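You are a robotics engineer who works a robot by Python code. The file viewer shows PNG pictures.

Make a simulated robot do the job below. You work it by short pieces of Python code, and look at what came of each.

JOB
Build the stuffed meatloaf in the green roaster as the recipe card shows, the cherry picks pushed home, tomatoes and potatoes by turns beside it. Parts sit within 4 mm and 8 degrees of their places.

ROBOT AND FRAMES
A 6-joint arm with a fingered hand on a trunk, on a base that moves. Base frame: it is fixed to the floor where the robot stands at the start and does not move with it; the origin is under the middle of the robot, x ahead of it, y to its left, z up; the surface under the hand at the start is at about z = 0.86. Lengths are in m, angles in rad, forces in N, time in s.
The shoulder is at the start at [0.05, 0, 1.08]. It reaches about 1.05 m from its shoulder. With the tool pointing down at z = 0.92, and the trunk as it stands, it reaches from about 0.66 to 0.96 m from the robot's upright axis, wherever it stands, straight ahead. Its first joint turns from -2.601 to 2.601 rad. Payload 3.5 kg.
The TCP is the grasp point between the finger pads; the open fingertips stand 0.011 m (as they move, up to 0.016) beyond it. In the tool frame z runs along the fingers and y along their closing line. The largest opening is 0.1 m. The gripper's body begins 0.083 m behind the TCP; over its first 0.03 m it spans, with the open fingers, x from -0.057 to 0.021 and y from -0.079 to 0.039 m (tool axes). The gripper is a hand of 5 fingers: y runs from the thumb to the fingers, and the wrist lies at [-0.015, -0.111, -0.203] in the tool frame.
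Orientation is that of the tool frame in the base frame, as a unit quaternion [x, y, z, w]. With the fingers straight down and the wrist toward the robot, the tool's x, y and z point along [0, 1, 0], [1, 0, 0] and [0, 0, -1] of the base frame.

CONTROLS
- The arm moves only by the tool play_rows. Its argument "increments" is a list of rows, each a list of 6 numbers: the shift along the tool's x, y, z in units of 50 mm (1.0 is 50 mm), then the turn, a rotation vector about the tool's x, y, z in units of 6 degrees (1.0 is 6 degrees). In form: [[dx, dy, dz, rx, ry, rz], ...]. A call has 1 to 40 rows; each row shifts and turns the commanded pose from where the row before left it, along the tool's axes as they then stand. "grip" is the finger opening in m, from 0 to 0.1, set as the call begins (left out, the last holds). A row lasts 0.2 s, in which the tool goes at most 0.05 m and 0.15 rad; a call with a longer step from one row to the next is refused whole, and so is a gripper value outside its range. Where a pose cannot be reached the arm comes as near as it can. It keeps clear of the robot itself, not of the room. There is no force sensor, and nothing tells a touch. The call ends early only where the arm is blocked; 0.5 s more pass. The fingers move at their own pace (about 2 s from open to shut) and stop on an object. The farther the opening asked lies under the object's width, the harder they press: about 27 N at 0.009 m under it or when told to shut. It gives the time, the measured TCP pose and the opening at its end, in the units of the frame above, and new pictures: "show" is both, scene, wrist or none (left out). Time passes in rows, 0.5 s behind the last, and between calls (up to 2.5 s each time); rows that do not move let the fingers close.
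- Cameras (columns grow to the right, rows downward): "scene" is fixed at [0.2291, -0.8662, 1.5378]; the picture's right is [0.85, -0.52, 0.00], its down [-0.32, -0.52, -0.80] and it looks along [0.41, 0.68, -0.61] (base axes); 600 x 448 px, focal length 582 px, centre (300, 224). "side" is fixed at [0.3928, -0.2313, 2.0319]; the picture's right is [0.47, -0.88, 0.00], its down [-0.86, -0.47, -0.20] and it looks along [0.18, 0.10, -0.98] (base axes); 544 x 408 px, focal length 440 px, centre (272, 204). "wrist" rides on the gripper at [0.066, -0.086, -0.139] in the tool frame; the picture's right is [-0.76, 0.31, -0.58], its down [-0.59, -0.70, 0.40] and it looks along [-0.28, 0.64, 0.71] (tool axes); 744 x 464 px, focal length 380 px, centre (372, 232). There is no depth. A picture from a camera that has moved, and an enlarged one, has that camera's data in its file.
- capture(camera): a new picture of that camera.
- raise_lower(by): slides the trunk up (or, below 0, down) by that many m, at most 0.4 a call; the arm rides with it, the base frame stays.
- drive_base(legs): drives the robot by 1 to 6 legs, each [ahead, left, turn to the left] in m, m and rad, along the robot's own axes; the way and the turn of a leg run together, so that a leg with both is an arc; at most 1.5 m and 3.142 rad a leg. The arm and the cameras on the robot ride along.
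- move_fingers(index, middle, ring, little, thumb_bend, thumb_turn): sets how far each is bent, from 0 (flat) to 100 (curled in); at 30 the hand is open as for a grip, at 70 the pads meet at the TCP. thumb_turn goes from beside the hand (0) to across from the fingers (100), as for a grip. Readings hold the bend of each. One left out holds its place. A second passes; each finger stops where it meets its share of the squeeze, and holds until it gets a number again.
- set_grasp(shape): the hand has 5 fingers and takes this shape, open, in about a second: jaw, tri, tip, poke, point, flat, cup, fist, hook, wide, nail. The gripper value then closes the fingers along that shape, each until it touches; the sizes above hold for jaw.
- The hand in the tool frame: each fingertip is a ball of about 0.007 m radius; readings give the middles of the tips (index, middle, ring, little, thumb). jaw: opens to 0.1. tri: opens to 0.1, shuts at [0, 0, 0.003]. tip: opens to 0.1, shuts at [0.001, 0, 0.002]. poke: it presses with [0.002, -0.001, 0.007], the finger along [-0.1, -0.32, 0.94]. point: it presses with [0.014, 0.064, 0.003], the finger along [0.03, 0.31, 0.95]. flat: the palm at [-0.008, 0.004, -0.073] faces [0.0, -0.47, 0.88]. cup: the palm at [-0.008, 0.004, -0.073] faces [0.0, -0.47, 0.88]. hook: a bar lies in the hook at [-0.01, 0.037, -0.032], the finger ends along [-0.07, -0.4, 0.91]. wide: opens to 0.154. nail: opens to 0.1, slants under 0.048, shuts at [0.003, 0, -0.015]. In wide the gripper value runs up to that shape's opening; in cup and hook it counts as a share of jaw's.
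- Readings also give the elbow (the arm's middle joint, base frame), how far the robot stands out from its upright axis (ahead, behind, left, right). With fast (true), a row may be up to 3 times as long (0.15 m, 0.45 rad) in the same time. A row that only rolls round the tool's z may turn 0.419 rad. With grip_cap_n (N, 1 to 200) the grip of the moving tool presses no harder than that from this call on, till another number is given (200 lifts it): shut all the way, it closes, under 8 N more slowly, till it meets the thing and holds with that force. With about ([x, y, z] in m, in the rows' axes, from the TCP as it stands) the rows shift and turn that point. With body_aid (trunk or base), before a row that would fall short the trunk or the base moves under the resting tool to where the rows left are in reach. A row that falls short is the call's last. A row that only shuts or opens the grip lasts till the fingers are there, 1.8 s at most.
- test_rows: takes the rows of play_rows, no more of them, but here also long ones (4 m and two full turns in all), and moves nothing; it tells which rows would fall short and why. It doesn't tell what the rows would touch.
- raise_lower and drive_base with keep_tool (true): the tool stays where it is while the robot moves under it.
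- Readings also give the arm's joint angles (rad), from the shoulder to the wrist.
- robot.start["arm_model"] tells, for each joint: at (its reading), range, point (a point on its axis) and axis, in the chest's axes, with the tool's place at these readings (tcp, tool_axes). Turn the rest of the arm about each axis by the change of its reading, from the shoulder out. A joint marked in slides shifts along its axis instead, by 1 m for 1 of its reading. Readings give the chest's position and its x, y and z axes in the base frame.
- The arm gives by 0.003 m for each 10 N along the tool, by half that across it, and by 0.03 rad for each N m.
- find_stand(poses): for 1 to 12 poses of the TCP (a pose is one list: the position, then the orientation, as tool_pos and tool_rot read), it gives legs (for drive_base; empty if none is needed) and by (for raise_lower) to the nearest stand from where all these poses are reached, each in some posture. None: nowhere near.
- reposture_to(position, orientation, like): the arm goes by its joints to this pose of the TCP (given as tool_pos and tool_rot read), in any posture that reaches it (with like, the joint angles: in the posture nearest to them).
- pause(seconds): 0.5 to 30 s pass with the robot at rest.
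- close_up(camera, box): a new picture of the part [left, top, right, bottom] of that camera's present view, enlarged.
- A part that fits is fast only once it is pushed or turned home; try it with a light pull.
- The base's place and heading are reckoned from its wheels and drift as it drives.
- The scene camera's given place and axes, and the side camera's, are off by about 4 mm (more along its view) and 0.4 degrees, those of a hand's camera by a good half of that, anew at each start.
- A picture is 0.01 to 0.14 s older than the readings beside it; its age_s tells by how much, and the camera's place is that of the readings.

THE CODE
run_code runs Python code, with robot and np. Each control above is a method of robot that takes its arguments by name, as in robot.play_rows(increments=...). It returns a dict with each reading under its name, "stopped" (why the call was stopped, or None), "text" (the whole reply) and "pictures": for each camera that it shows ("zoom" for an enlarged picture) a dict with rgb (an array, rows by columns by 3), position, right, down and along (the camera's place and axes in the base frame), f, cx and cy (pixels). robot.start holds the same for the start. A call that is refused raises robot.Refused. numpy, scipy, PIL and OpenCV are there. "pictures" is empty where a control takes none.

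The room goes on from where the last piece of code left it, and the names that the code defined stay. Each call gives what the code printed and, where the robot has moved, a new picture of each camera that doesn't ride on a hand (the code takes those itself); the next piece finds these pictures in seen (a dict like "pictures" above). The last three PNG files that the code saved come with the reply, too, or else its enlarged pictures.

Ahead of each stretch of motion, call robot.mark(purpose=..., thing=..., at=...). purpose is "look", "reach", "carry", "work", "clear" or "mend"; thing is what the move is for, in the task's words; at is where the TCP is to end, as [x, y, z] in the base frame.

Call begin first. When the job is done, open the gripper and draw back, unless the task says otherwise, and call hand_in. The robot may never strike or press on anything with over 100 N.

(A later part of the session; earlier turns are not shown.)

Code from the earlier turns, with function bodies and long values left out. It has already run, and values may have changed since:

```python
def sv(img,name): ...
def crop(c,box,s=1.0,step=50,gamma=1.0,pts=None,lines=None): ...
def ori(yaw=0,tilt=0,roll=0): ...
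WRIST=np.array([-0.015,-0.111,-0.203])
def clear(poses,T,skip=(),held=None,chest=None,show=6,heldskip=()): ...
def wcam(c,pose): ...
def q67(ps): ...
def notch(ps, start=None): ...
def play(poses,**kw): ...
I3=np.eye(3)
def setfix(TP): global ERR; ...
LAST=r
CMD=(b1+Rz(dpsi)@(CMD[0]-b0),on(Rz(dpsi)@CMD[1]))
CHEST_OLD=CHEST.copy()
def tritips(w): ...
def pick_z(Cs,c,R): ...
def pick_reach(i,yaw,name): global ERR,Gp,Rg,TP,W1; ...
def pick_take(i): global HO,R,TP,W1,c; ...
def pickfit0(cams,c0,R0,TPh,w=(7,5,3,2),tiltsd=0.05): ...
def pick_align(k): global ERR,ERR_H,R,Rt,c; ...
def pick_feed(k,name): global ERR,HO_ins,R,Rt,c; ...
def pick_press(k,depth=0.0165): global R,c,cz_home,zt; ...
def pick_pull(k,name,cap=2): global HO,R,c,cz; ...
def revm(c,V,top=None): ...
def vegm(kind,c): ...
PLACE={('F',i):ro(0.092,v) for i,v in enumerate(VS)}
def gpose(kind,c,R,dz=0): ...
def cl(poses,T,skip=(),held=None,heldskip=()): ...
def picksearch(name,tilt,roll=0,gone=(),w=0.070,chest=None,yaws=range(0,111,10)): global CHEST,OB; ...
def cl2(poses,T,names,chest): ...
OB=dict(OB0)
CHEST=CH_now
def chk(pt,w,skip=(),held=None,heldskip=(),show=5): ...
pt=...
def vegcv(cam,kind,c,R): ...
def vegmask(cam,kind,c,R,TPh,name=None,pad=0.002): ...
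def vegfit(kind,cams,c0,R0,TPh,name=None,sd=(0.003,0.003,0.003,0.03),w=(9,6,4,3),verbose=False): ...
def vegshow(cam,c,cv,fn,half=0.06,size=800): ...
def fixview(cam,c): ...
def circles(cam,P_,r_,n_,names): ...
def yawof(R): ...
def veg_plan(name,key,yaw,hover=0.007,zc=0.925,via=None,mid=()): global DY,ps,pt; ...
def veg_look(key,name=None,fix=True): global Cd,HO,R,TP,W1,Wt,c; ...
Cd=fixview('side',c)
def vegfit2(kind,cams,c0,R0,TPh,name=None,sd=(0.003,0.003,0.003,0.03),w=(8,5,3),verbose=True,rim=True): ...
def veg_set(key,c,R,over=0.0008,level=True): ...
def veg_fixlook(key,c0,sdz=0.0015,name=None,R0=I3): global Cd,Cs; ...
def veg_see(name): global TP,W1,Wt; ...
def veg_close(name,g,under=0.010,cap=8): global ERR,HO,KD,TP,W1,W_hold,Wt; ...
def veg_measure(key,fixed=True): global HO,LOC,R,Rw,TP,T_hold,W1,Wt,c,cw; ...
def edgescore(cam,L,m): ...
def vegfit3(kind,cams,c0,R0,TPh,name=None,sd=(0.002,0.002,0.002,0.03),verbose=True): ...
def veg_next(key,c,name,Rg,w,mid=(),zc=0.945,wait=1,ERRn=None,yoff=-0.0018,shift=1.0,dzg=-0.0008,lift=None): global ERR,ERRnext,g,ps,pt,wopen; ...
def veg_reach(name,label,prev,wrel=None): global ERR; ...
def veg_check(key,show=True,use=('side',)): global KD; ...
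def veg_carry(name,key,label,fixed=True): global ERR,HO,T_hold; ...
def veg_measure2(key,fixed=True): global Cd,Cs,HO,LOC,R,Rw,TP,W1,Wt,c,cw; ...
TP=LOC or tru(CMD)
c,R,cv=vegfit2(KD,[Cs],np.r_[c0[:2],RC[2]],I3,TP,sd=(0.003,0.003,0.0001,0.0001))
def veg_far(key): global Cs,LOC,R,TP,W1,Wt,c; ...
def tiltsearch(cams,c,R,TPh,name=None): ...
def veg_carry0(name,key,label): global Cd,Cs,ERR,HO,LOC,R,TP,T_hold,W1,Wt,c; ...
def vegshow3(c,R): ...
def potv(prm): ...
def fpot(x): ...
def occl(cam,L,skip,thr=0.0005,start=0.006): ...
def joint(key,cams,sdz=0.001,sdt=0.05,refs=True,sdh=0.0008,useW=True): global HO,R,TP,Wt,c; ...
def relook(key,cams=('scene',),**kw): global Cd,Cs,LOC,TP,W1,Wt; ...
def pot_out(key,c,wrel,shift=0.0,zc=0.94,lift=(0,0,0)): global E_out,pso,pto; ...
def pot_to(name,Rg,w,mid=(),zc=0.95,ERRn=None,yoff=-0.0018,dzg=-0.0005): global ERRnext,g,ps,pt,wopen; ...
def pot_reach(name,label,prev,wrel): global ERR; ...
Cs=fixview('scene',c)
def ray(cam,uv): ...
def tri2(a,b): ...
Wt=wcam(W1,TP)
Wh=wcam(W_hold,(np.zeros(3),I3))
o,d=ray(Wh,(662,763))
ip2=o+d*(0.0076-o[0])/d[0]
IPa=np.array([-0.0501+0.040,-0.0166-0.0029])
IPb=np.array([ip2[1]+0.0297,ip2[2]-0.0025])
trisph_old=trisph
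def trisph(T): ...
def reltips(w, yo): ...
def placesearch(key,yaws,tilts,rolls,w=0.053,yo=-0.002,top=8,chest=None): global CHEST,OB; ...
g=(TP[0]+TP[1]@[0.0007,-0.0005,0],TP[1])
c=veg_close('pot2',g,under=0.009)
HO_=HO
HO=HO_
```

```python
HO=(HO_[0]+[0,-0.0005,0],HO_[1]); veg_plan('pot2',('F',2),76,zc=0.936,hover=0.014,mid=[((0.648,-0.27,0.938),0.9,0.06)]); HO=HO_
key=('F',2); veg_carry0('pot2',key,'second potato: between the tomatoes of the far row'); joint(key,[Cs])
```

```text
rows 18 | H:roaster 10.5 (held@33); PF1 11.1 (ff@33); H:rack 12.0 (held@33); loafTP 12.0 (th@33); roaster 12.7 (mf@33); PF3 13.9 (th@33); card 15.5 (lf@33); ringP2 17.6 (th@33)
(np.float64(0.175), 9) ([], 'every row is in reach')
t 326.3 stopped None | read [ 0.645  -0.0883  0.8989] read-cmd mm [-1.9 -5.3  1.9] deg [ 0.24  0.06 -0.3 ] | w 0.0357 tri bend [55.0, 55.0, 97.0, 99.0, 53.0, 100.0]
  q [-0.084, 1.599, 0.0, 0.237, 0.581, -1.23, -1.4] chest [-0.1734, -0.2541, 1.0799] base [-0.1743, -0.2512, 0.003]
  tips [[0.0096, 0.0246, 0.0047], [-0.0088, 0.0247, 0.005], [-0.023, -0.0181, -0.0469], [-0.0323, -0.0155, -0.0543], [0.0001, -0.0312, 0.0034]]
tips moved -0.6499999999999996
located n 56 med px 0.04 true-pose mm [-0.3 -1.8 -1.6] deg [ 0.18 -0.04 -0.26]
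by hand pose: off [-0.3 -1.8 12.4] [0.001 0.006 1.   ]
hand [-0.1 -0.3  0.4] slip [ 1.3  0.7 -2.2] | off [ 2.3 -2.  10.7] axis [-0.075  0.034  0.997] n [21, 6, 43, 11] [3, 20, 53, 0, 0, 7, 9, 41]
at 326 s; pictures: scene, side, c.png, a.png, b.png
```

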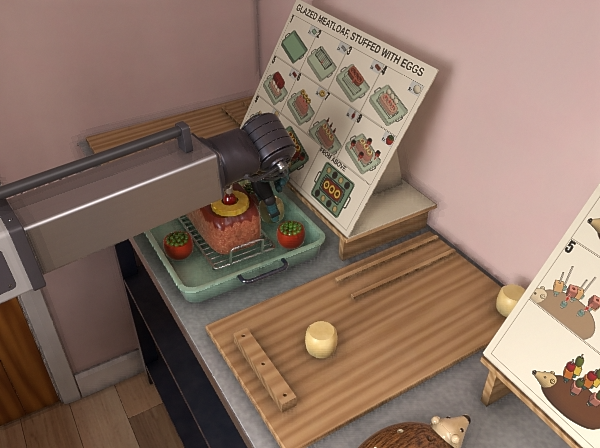

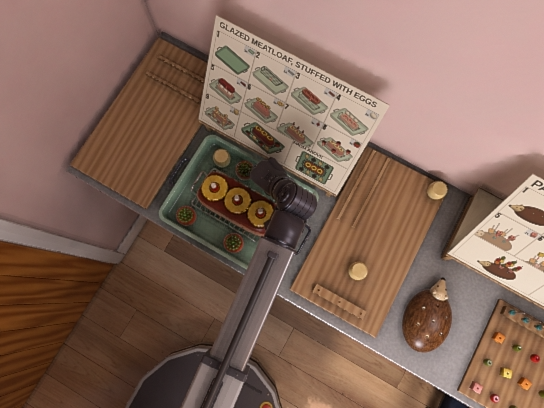

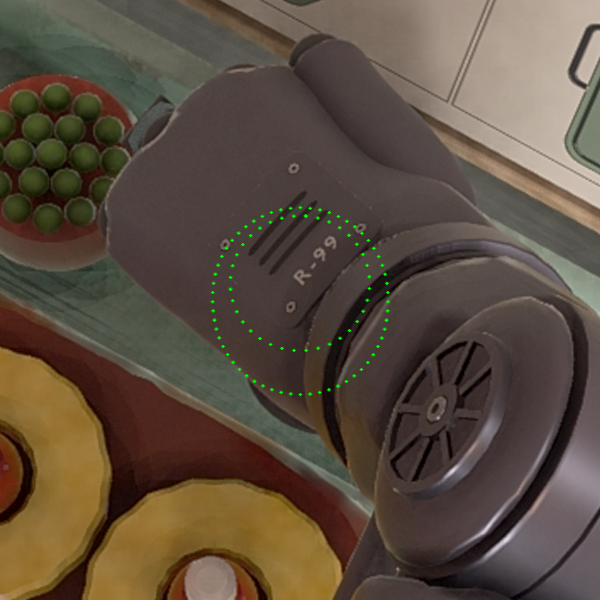

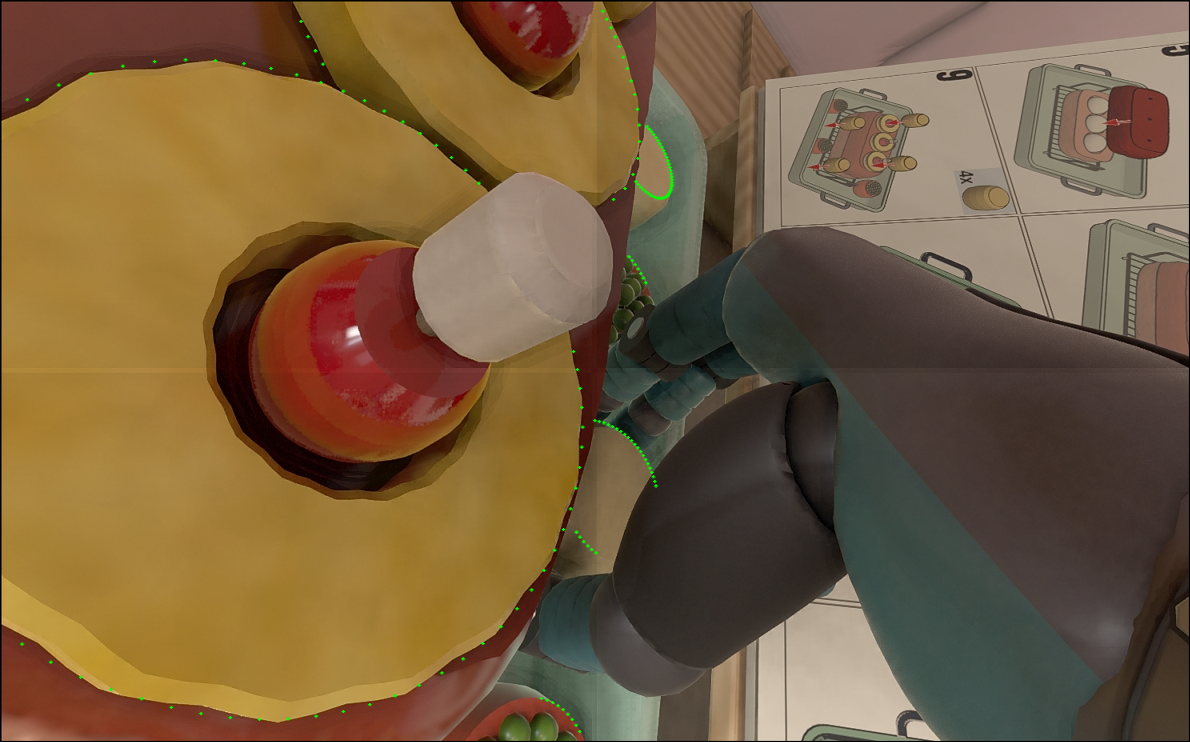

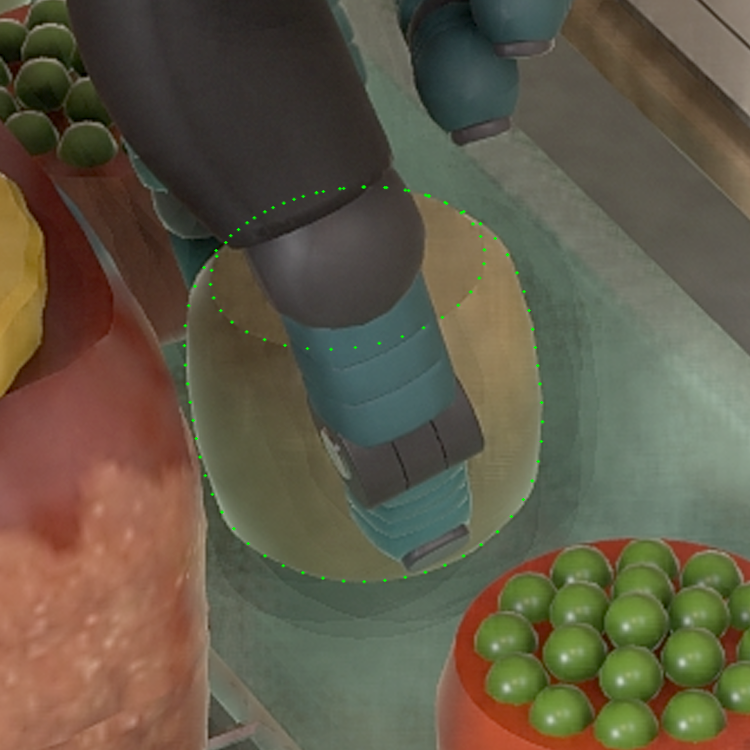

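```python
setfix(TP); p0,R0=CMD
play([(p0+np.array(d)/1000,R0) for d in((-1.5,1.6,-3),(-1.8,1.9,-7),(-1.6,1.8,-10),(-0.6,1.4,-12.0))]); relook(key,sdh=0.001)
```

```text
t 327.6 stopped None | read [ 0.6437 -0.0865  0.888 ] read-cmd mm [-2.6 -4.9  3. ] deg [ 0.35  0.04 -0.29] | w 0.0378 tri bend [56.0, 56.0, 100.0, 100.0, 54.0, 100.0]
  q [-0.086, 1.585, 0.0, 0.237, 0.583, -1.216, -1.407] chest [-0.1735, -0.2541, 1.0799] base [-0.1742, -0.2512, 0.003]
  tips [[0.0096, 0.0246, 0.0047], [-0.0089, 0.0242, 0.005], [-0.0224, -0.0187, -0.0535], [-0.0323, -0.0169, -0.0603], [0.0001, -0.0312, 0.0034]]
located n 51 med px 0.04 true-pose mm [0.5 0.6 0.9] deg [ 0.01 -0.   -0.02]
by hand pose: off [ 2.2 -0.  -0.4]
hand [ 0.3 -0.1  0.1] slip [-0.1  0.2  0.3] | off [ 1.4  0.7 -0.1] axis [-0.02   0.004  1.   ] n [6, 0, 36, 9] [0, 6, 37, 0, 0, 0, 2, 26]
at 328 s; pictures: scene, side, a.png, b.png
```

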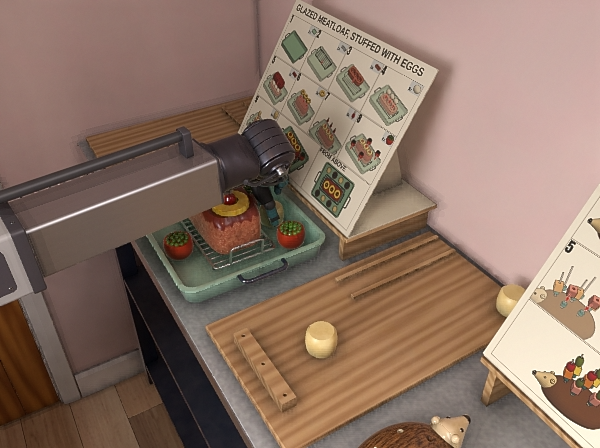

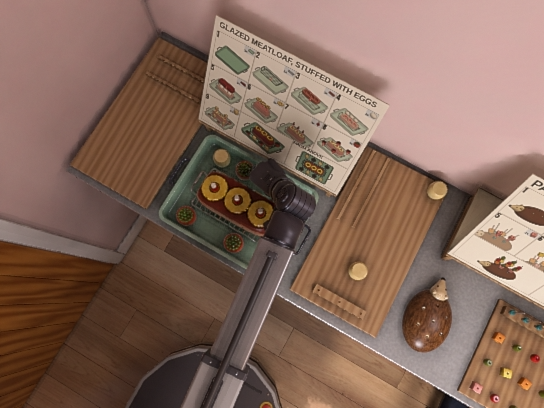

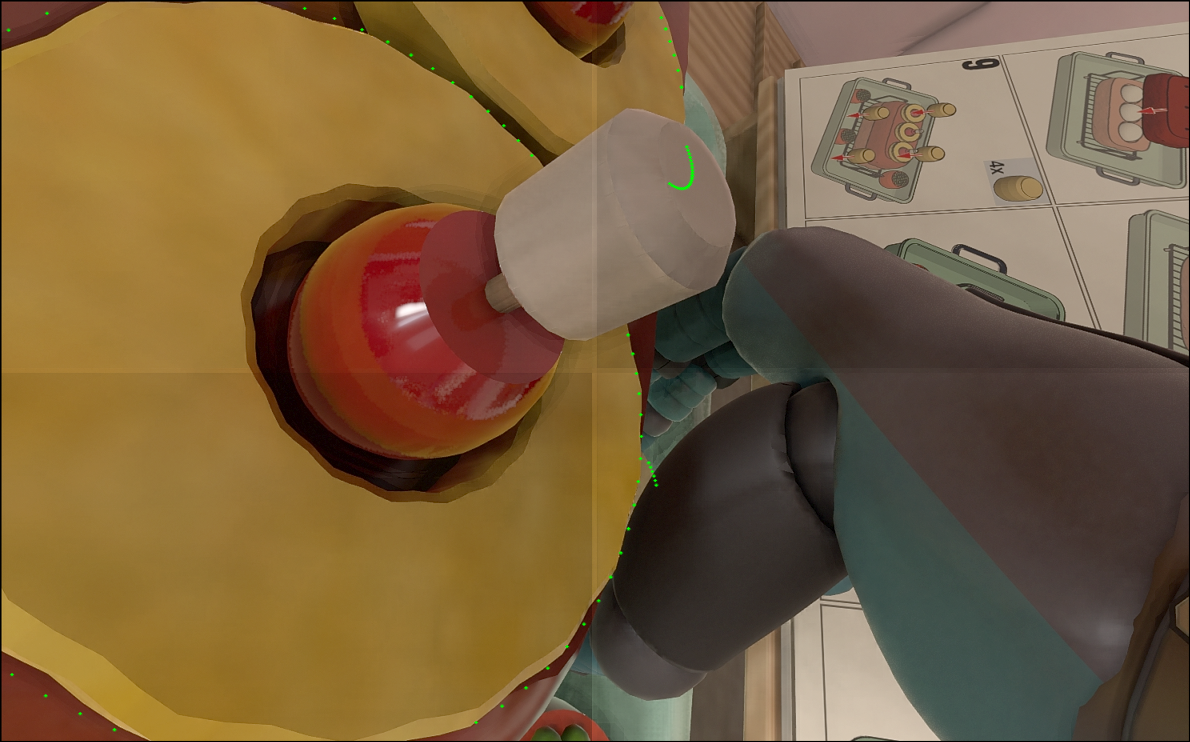

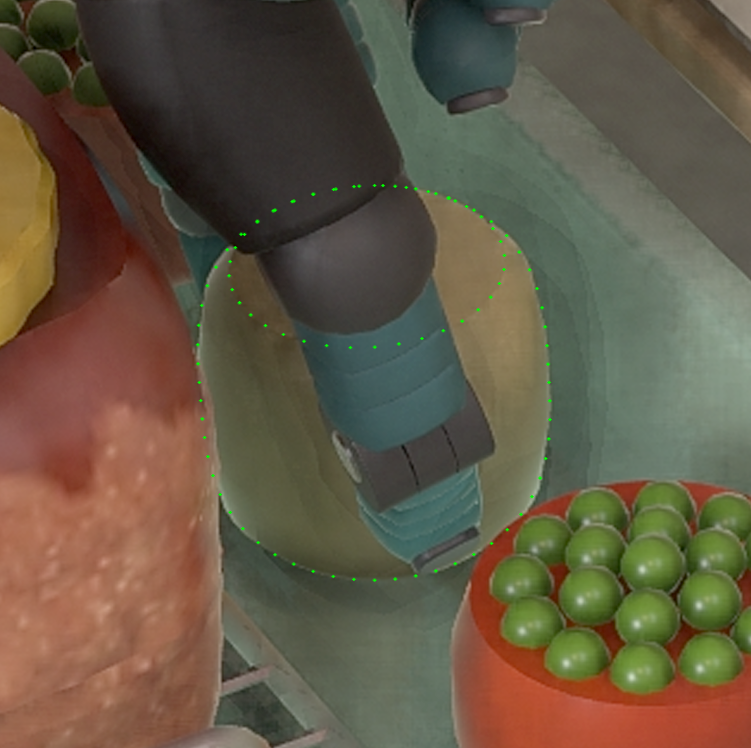

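```python
print('potato in tool',(TP[1].T@(c+[0,0,0.019]-TP[0])).round(4))
for w in(0.049,0.051,0.053): pot_out(key,c,w,shift=-0.001,zc=0.945)
pot_out(key,c,0.051,shift=-0.001,zc=0.945)
pot_to('pot0',ori(80,-25,0),0.064,mid=[(np.array([0.645,-0.24,0.958]),ori(76,-13,0),0.07)],zc=0.953)
```

```text
potato in tool [-0.0013 -0.0017  0.0052]
rows 6 | PF2 0.7 (th@0); PF1 4.9 (ff@0); PF3 5.6 (th@0); loafTP 7.7 (th@0); card 9.3 (lf@0); roaster 10.3 (mf@0); ringP2 12.9 (th@0)
(np.float64(0.241), 6) ([], 'every row is in reach')
rows 6 | PF2 1.7 (th@0); PF1 4.1 (ff@0); PF3 5.0 (th@0); loafTP 7.7 (th@0); card 9.3 (lf@0); roaster 10.0 (mf@0); ringP2 12.9 (th@0)
(np.float64(0.241), 6) ([], 'every row is in reach')
rows 6 | PF2 2.7 (th@0); PF1 3.3 (ff@0); PF3 4.4 (th@0); loafTP 7.7 (th@0); card 9.3 (lf@0); roaster 9.8 (mf@0); ringP2 12.9 (th@0)
(np.float64(0.241), 6) ([], 'every row is in reach')
rows 6 | PF2 1.7 (th@0); PF1 4.1 (ff@0); PF3 5.0 (th@0); loafTP 7.7 (th@0); card 9.3 (lf@0); roaster 10.0 (mf@0); ringP2 12.9 (th@0)
(np.float64(0.241), 6) ([], 'every row is in reach')
rows 15 | pot0 7.7 (th@27); loafTP 21.7 (th@0); card 28.6 (mf@0); PF3 29.4 (th@3); ringP2 35.0 (th@0); PF2 35.5 (ff@2); PF1 35.8 (ff@0)
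(np.float64(0.2), 3) ([], 'every row is in reach')
at 328 s; pictures: scene, side
```

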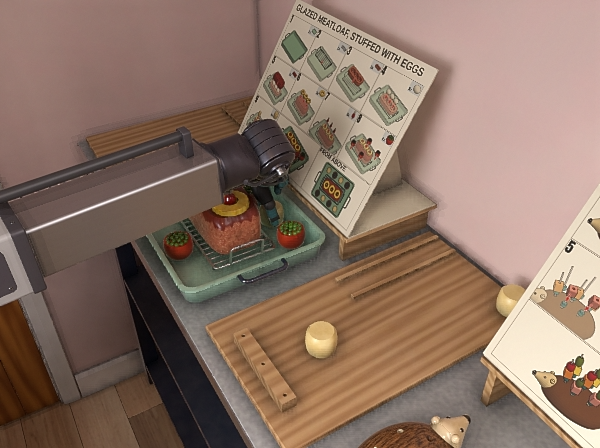

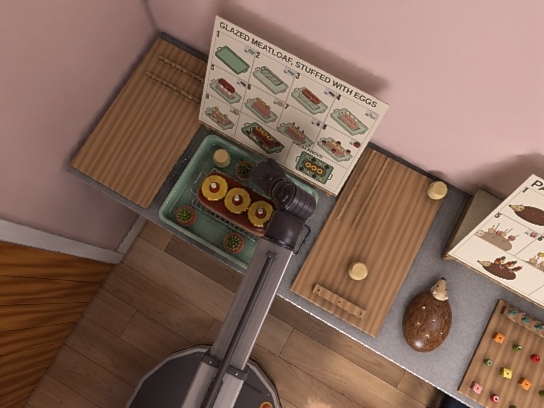

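```python
c=pot_reach('pot0','third potato','second potato',0.052); veg_check(('F',1),False); veg_check(('F',3),False); veg_check(('F',2))
```

```text
t 330.2 stopped None | read [ 0.6449 -0.0892  0.9463] read-cmd mm [-1.2 -6.6  3.1] deg [ 0.23 -0.06 -0.3 ] | w 0.0525 tri bend [49.0, 49.0, 94.0, 96.0, 49.0, 100.0]
  q [-0.084, 1.665, 0.0, 0.241, 0.569, -1.286, -1.361] chest [-0.1735, -0.2541, 1.0799] base [-0.1743, -0.2512, 0.003]
  tips [[0.0087, 0.0332, 0.0043], [-0.0095, 0.0328, 0.0042], [-0.0234, -0.0174, -0.0409], [-0.0328, -0.016, -0.049], [0.0006, -0.0338, 0.0031]]
t 334.0 stopped None | read [ 0.551  -0.4008  0.8948] read-cmd mm [-1.7 -4.5  3.3] deg [ 0.14 -0.07 -0.2 ] | w 0.0625 tri bend [45.0, 45.0, 94.0, 96.0, 45.0, 100.0]
  q [0.4, 1.578, 0.0, 0.152, 0.74, -1.375, -2.009] chest [-0.1757, -0.255, 1.0788] base [-0.1743, -0.2512, 0.003]
  tips [[0.0093, 0.0384, 0.0043], [-0.0092, 0.0389, 0.0038], [-0.0234, -0.0174, -0.0409], [-0.0328, -0.016, -0.049], [0.0002, -0.0401, 0.0029]]
located n 187 med px 0.03 true-pose mm [-0.5  0.4  0.5] deg [-0.02  0.01 -0.27]
fit [-0.0001 -0.0001 -0.     -0.0006  0.0024] n 91 med 0.25
item shift mm [-0.1 -0.1 -0. ] | widest level in tool [-0.0005 -0.0022  0.0037]
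('F', 1) tom off place mm [0.2 0.  0. ] [147]
('F', 3) tom off place mm [ 0.5  0.  -0. ] [147]
('F', 2) pot off place mm [0.7 0.3 0. ] [148]
at 334 s; pictures: scene, side, a.png, b.png, c.png
```

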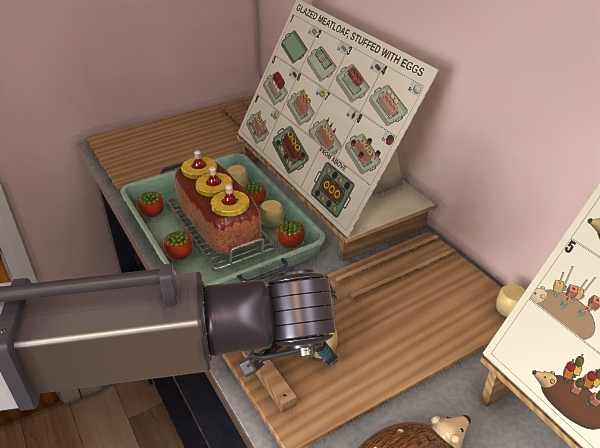

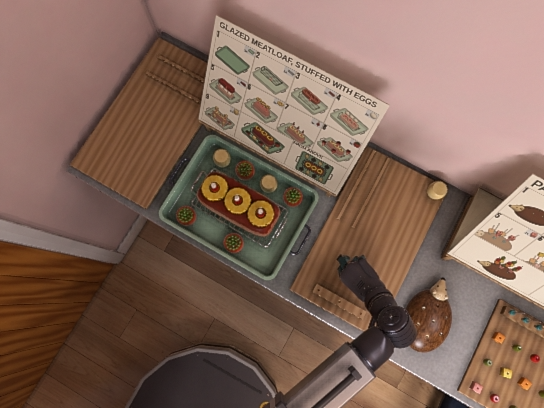

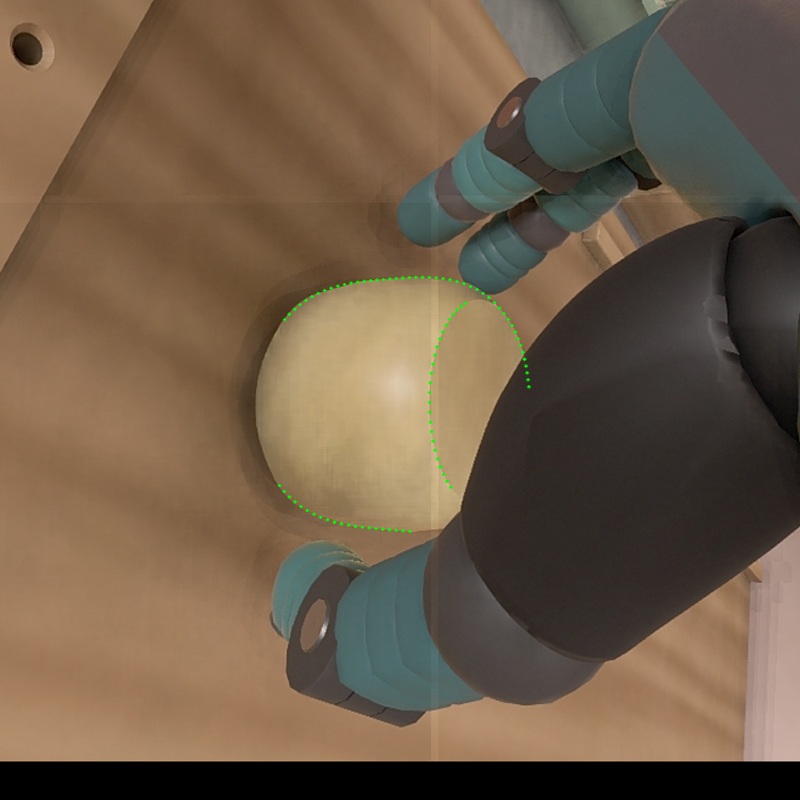

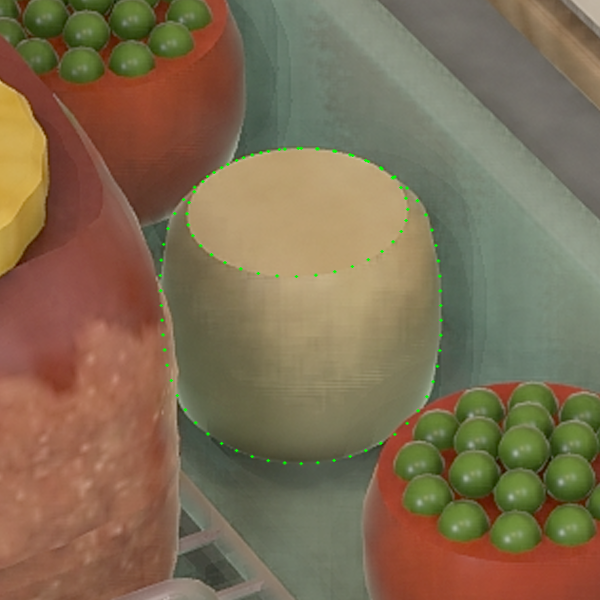

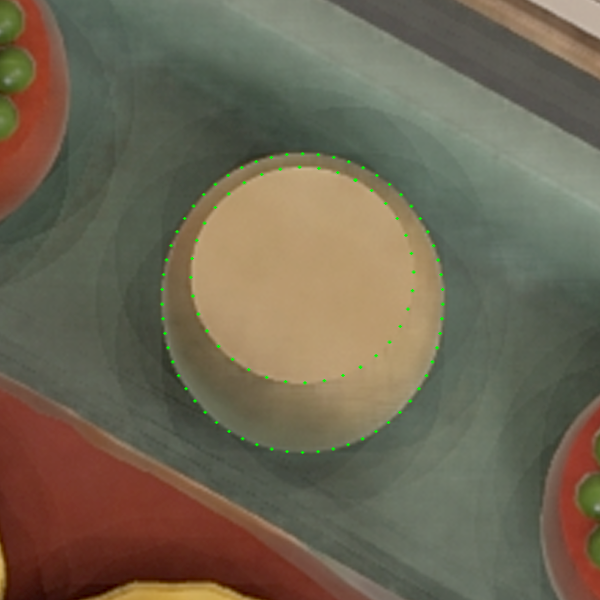

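```python
g=TP
c=veg_close('pot0',g,under=0.010); T_hold=np.array(LAST['fingertips']); HO_=HO
ERR_R=(np.array([0.0015,-0.001,0.001]),I3.copy())
HO=(HO_[0]+[0,-0.001,0],HO_[1])
for yaw in(82,86,90): veg_plan('pot0',('N',3),yaw,zc=0.932,hover=0.012,mid=[])
HO=HO_
for p,R_ in pt: print((p+R_@HO[0]).round(3),end=' ')
```

```text
t 335.9 stopped None | read [ 0.551  -0.4008  0.895 ] read-cmd mm [-1.7 -4.5  3.5] deg [ 0.14 -0.07 -0.2 ] | w 0.0378 tri bend [56.0, 56.0, 100.0, 100.0, 55.0, 100.0]
  q [0.4, 1.578, 0.0, 0.152, 0.74, -1.375, -2.009] chest [-0.1757, -0.255, 1.0788] base [-0.1743, -0.2512, 0.003]
  tips [[0.0089, 0.0238, 0.004], [-0.0088, 0.0238, 0.0038], [-0.0239, -0.0198, -0.0517], [-0.0323, -0.0185, -0.061], [0.0005, -0.0309, 0.003]]
located n 187 med px 0.03 true-pose mm [-0.  -0.   0.2] deg [ 0.02 -0.02  0.01]
fit [-0.0008 -0.0007  0.0004 -0.0018  0.0019] n 72 med 0.23
shift mm [-0.8 -0.7  0.4] axis [0.002 0.002 1.   ] | widest level in tool [-0.     -0.0029  0.0033] tips mid [ 0.0003 -0.0035  0.0034]
rows 14 | PN2 9.9 (ff@25); H:roaster 10.3 (held@25); H:rack 11.1 (held@25); roaster 13.7 (th@25); loafTP 14.2 (lf@25); H:loafTP 19.7 (held@18); H:loafB 20.8 (held@22); rack 21.0 (mf@25)
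(np.float64(0.432), 9) ([], 'every row is in reach')
rows 14 | H:roaster 10.3 (held@25); PN2 11.0 (ff@25); H:rack 11.1 (held@25); roaster 15.0 (th@25); loafTP 15.4 (lf@25); H:loafTP 19.8 (held@18); H:loafB 20.9 (held@22); rack 22.6 (mf@25)
(np.float64(0.442), 9) ([], 'every row is in reach')
rows 14 | H:roaster 10.3 (held@25); H:rack 11.2 (held@25); PN2 11.4 (mf@25); roaster 12.8 (ff@25); loafTP 16.8 (lf@25); H:loafTP 19.6 (held@18); H:loafB 20.8 (held@23); rack 24.2 (mf@25)
(np.float64(0.466), 9) ([], 'every row is in reach')
[ 0.553 -0.402  0.878] [ 0.553 -0.402  0.896] [ 0.551 -0.399  0.919] [ 0.545 -0.38   0.932] [ 0.535 -0.356  0.932] [ 0.523 -0.321  0.932] [ 0.508 -0.281  0.932] [ 0.493 -0.241  0.932] [ 0.48  -0.205  0.932] [ 0.471 -0.18   0.932] [ 0.464 -0.161  0.921] [ 0.462 -0.157  0.899] [ 0.462 -0.157  0.882] [ 0.462 -0.157  0.875]
at 336 s; pictures: scene, side, a.png
```

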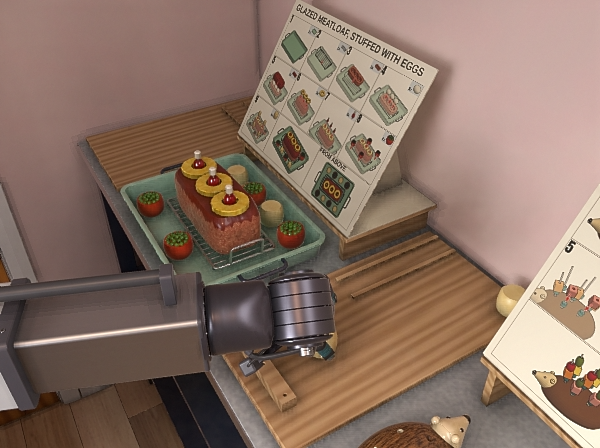

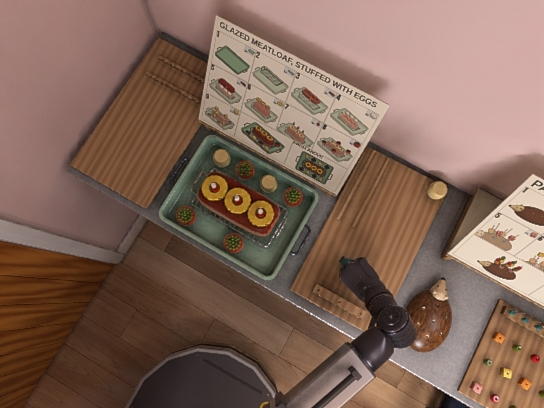

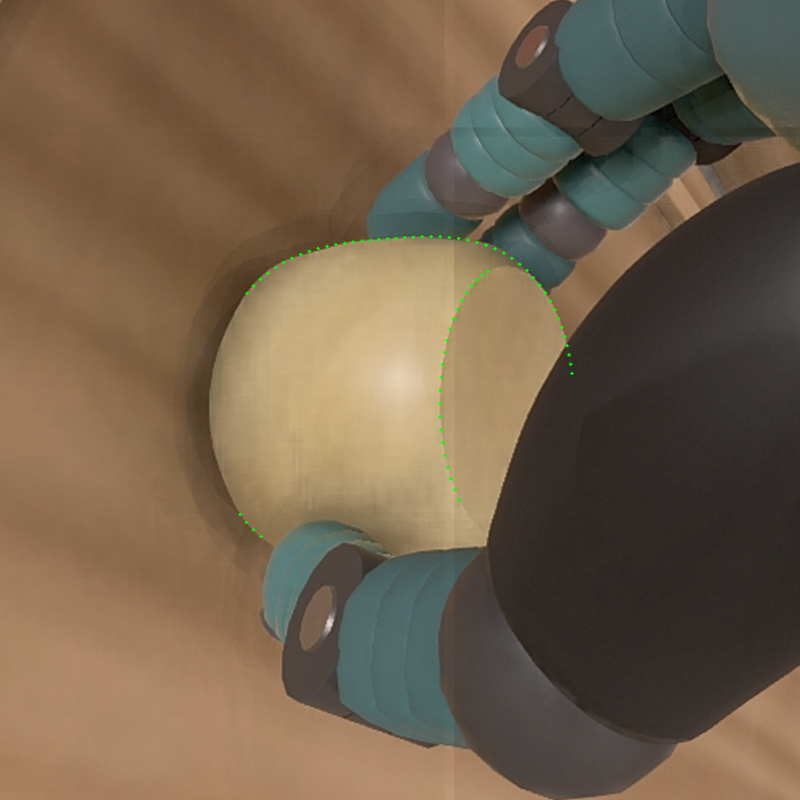

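```python
HO=(HO_[0]+[0,-0.0005,0],HO_[1]); veg_plan('pot0',('N',3),86,zc=0.932,hover=0.010,mid=[]); HO=HO_
key=('N',3); veg_carry0('pot0',key,'third potato: to the right end of the near row'); joint(key,[Cs,Cd],sdh=0.001)
vegshow(Wt,c,np.concatenate(vegcv(Wt,KD,c,R))[::2],'a.png',half=0.07,size=750); vegshow(Cd,c,np.concatenate(vegcv(Cd,KD,c,R))[::2],'c.png',half=0.06,size=600)
```

```text
rows 15 | H:roaster 10.0 (held@27); H:rack 10.6 (held@27); PN2 10.8 (ff@27); roaster 13.8 (th@27); loafTP 14.9 (lf@27); H:loafTP 19.5 (held@20); H:loafB 20.9 (held@24); rack 21.3 (mf@27)
(np.float64(0.442), 10) ([], 'every row is in reach')
t 339.4 stopped None | read [ 0.4573 -0.1558  0.8977] read-cmd mm [-2.1 -2.4  3.7] deg [ 0.06 -0.07  0.02] | w 0.0345 tri bend [56.0, 56.0, 100.0, 100.0, 53.0, 100.0]
  q [0.021, 1.587, 0.0, 0.023, 0.674, -1.206, -1.789] chest [-0.1758, -0.2545, 1.0788] base [-0.1743, -0.2512, 0.003]
  tips [[0.0084, 0.0221, 0.0038], [-0.0088, 0.0238, 0.0038], [-0.0224, -0.0186, -0.0526], [-0.0323, -0.0168, -0.0604], [0.0004, -0.0317, 0.0031]]
tips moved -0.8249999999999993
too few 0
by hand pose: off [-0.  -0.3 10. ] [0.002 0.002 1.   ]
hand [-0.8  1.   0.5] slip [ 0.3  0.1 -0.5] | off [ 0.9  0.6 10.1] axis [-0.078  0.009  0.997] n [41, 22, 67, 11, 18, 0] [0, 0, 3, 73, 24, 0, 12, 0, 0]
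at 339 s; pictures: scene, side, b.png, a.png, c.png
```

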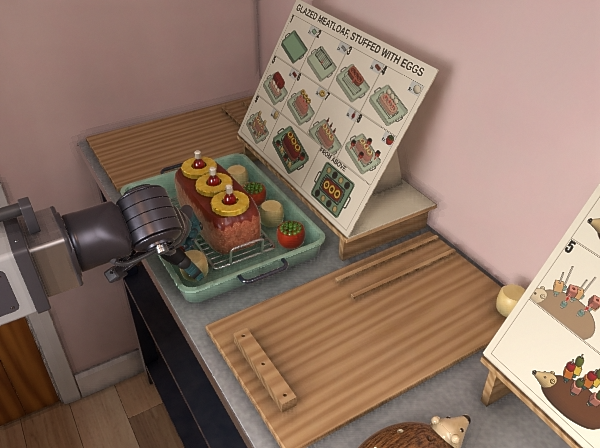

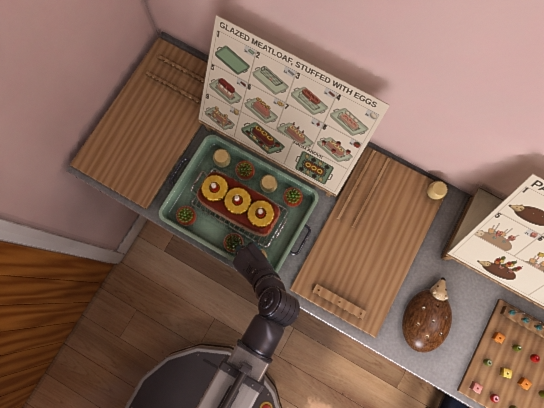

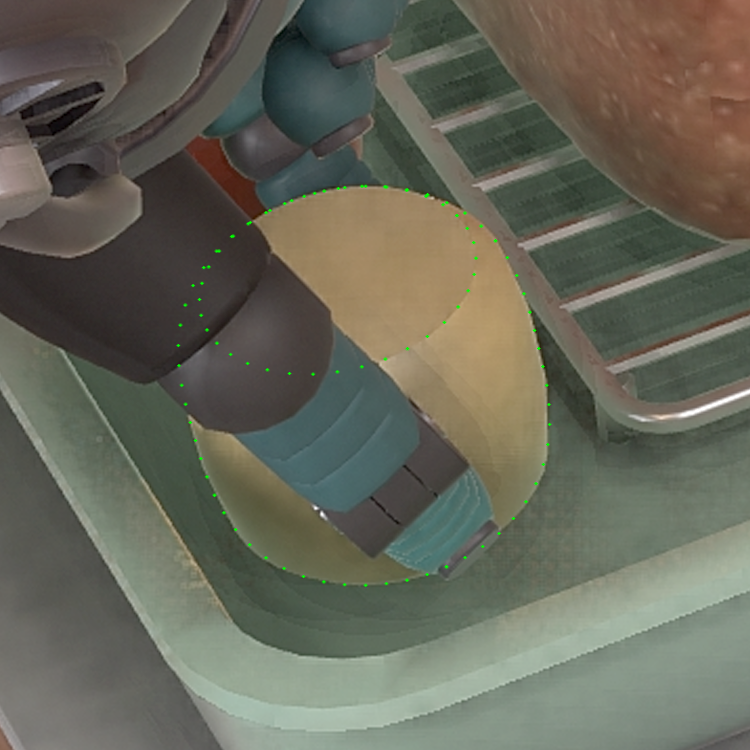

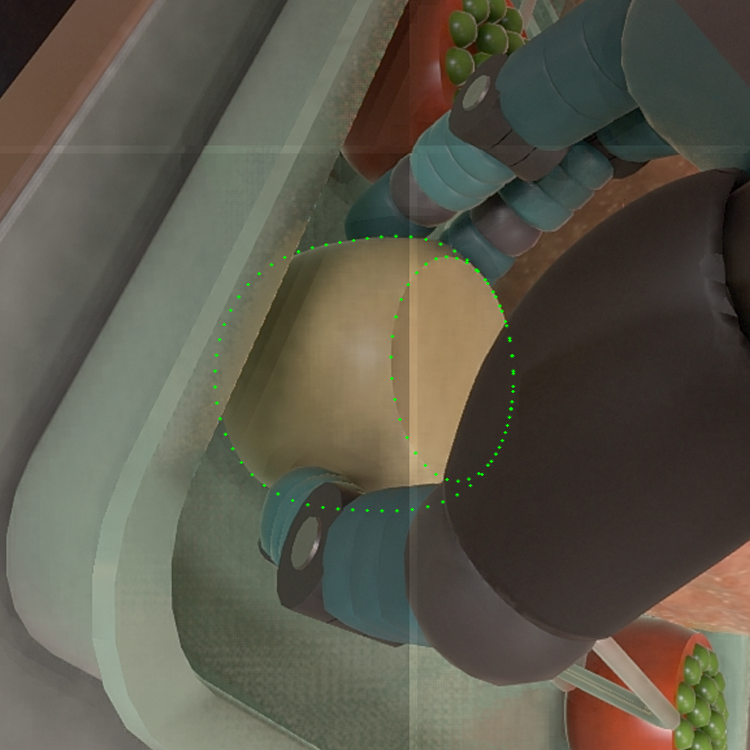

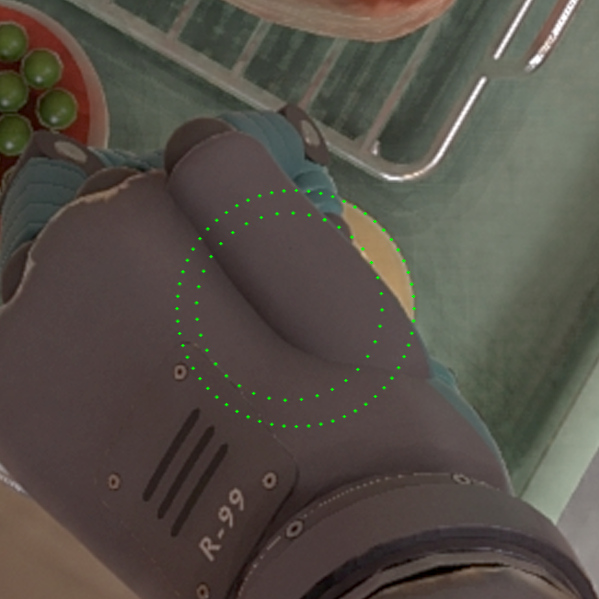

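```python
setfix(TP); p0,R0=CMD
play([(p0+np.array(d)/1000,R0) for d in((-0.8,-0.5,-3),(-0.9,-0.6,-6.6),(-0.7,-0.6,-9.3),(0.4,-0.7,-10.9))]); relook(key,cams=('scene','side'),sdh=0.001)
```

```text
t 340.7 stopped None | read [ 0.456  -0.1581  0.8859] read-cmd mm [-3.8 -4.   2.8] deg [-0.03 -0.07 -0.11] | w 0.0391 tri bend [58.0, 57.0, 98.0, 100.0, 53.0, 100.0]
  q [0.024, 1.564, 0.0, 0.023, 0.679, -1.19, -1.806] chest [-0.176, -0.2545, 1.0788] base [-0.1742, -0.2512, 0.003]
  tips [[0.0084, 0.0221, 0.0038], [-0.0087, 0.023, 0.0037], [-0.0227, -0.0186, -0.0496], [-0.0318, -0.0168, -0.0568], [0.0004, -0.0317, 0.0031]]
too few 0
by hand pose: off [ 1.3 -0.1 -0.8]
hand [ 0.7  0.4 -1.3] slip [-1.7 -1.9  2.1] | off [-1.2 -1.6 -0. ] axis [0.003 0.005 1.   ] n [29, 22, 61, 11, 16, 0] [0, 0, 6, 73, 16, 0, 11, 0, 0]
at 341 s; pictures: scene, side, a.png, b.png
```

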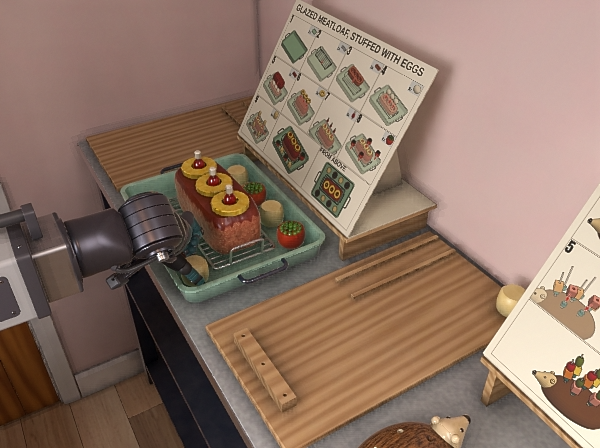

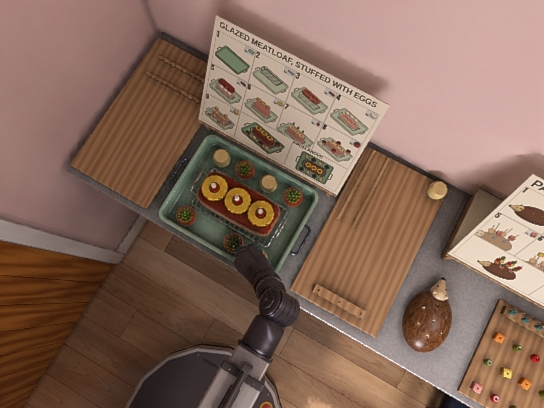

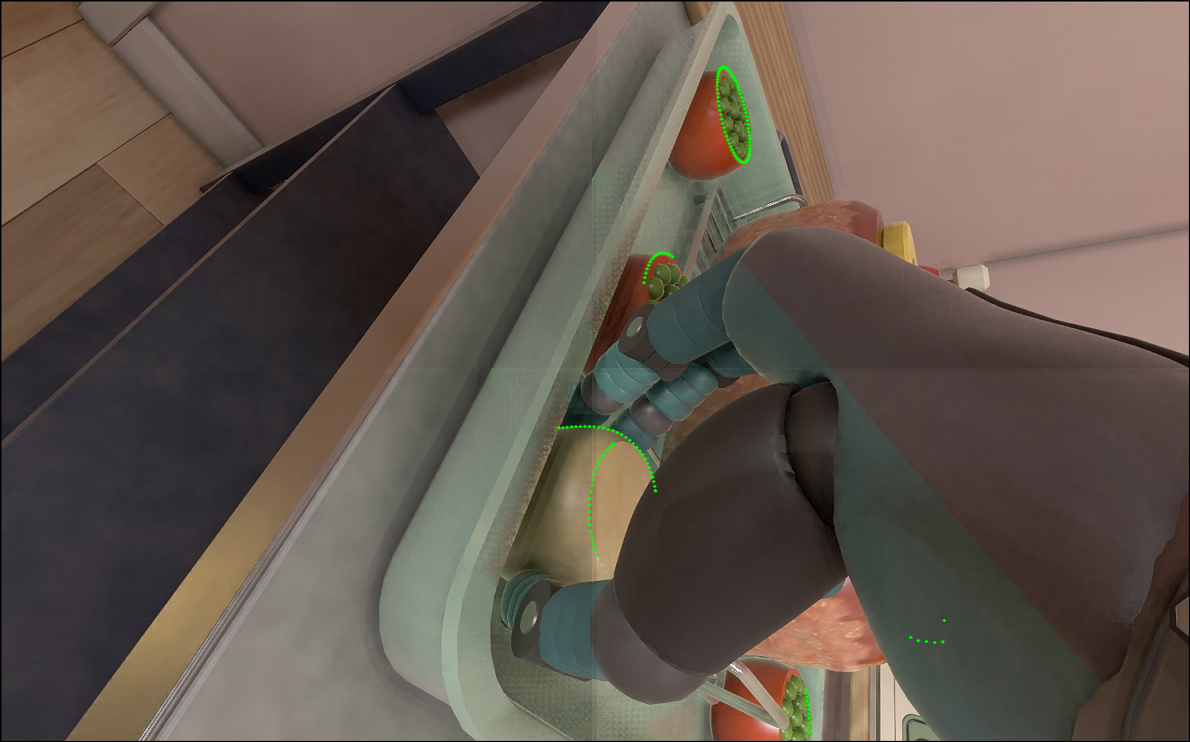

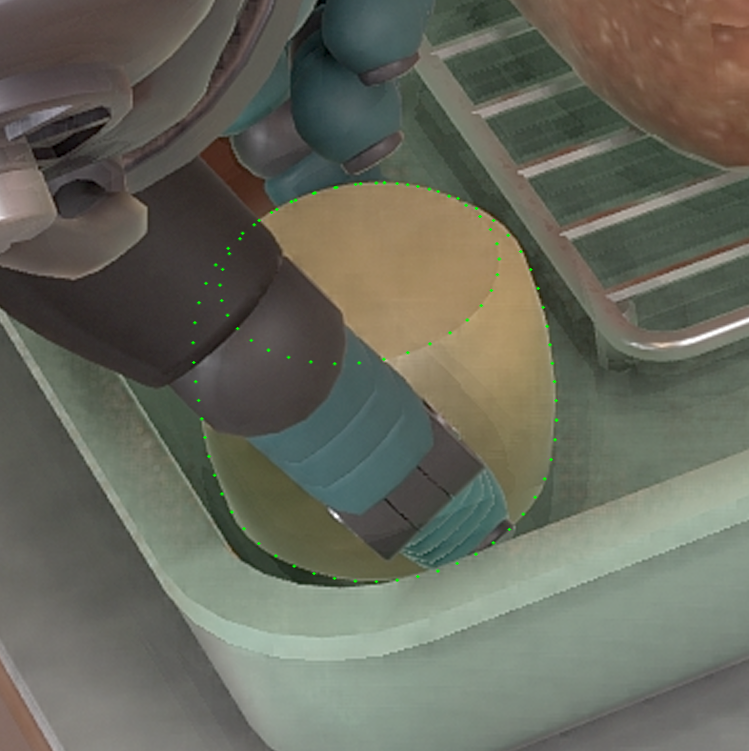

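```python
setfix(TP); play([(CMD[0]+[0.0011,0.0016,0.0002],CMD[1])]); relook(key,cams=('scene','side'),sdh=0.001)
print('potato in tool',(TP[1].T@(c+[0,0,0.019]-TP[0])).round(4))
for w in(0.051,0.053,0.055): pot_out(key,c,w,shift=-0.0015,zc=0.945)
print(LAST['text'])
```

```text
t 341.4 stopped None | read [ 0.4585 -0.157   0.8871] read-cmd mm [-2.4 -4.5  3.8] deg [-0.16  0.05 -0.03] | w 0.0377 tri bend [57.0, 57.0, 100.0, 100.0, 53.0, 100.0]
  q [0.019, 1.566, 0.0, 0.023, 0.677, -1.19, -1.801] chest [-0.1759, -0.2545, 1.0788] base [-0.1743, -0.2512, 0.003]
  tips [[0.0084, 0.0221, 0.0038], [-0.0086, 0.0244, 0.0046], [-0.0234, -0.019, -0.0524], [-0.032, -0.0167, -0.0596], [0.0004, -0.0317, 0.0031]]
too few 0
by hand pose: off [-0.1  0.   0.2]
hand [ 0.3  0.5 -0.1] slip [-0.5  0.  -0.1] | off [-0.2  0.6  0. ] axis [0.    0.004 1.   ] n [32, 22, 64, 11, 16, 0] [0, 0, 6, 73, 17, 0, 9, 0, 0]
potato in tool [ 0.0009 -0.0057  0.0012]
rows 6 | PN3 -2.1 (th@0); PN2 1.8 (mf@0); roaster 9.3 (th@1); loafTP 11.4 (lf@0); rack 15.0 (mf@0); loafB 24.1 (mf@0); ringP2 28.6 (lf@2)
(np.float64(0.453), 6) ([], 'every row is in reach')
rows 6 | PN3 -1.1 (th@0); PN2 1.1 (mf@0); roaster 8.4 (th@1); loafTP 11.4 (lf@0); rack 14.9 (mf@0); loafB 24.0 (mf@0); ringP2 28.6 (lf@2)
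(np.float64(0.453), 6) ([], 'every row is in reach')
rows 6 | PN3 -0.1 (th@0); PN2 0.3 (ff@0); roaster 7.6 (th@1); loafTP 11.4 (lf@0); rack 14.9 (mf@0); loafB 24.0 (mf@0); ringP2 28.6 (lf@2)
(np.float64(0.453), 6) ([], 'every row is in reach')
t: 341.4
tool_pos: [0.4585, -0.157, 0.8871]
tool_rot: [0.034, 0.976, -0.009, 0.216]
grip_width: 0.0377
shape: tri
bend: [57.0, 57.0, 100.0, 100.0, 53.0, 100.0]
fingertips: [[0.0084, 0.0221, 0.0038], [-0.0086, 0.0244, 0.0046], [-0.0234, -0.019, -0.0524], [-0.032, -0.0167, -0.0596], [0.0004, -0.0317, 0.0031]]
joint angles: [0.019, 1.566, 0.0, 0.023, 0.677, -1.19, -1.801]
elbow: [0.2796, -0.2604, 1.0776]
joints allow a turn about the tool's z of: [0.175, -1.745]
trunk travel left (down, up): [-0.575, 0.135]
robot x, y, heading: [-0.1743, -0.2512, 0.003]
stands out: [0.666, 0.331, 0.312, 0.317]
chest position: [-0.1759, -0.2545, 1.0788]
chest axes: [[1.0, 0.0036, 0.0008], [-0.0036, 1.0, -0.0007], [-0.0008, 0.0007, 1.0]]
at 341 s; pictures: scene, side, a.png, b.png
```

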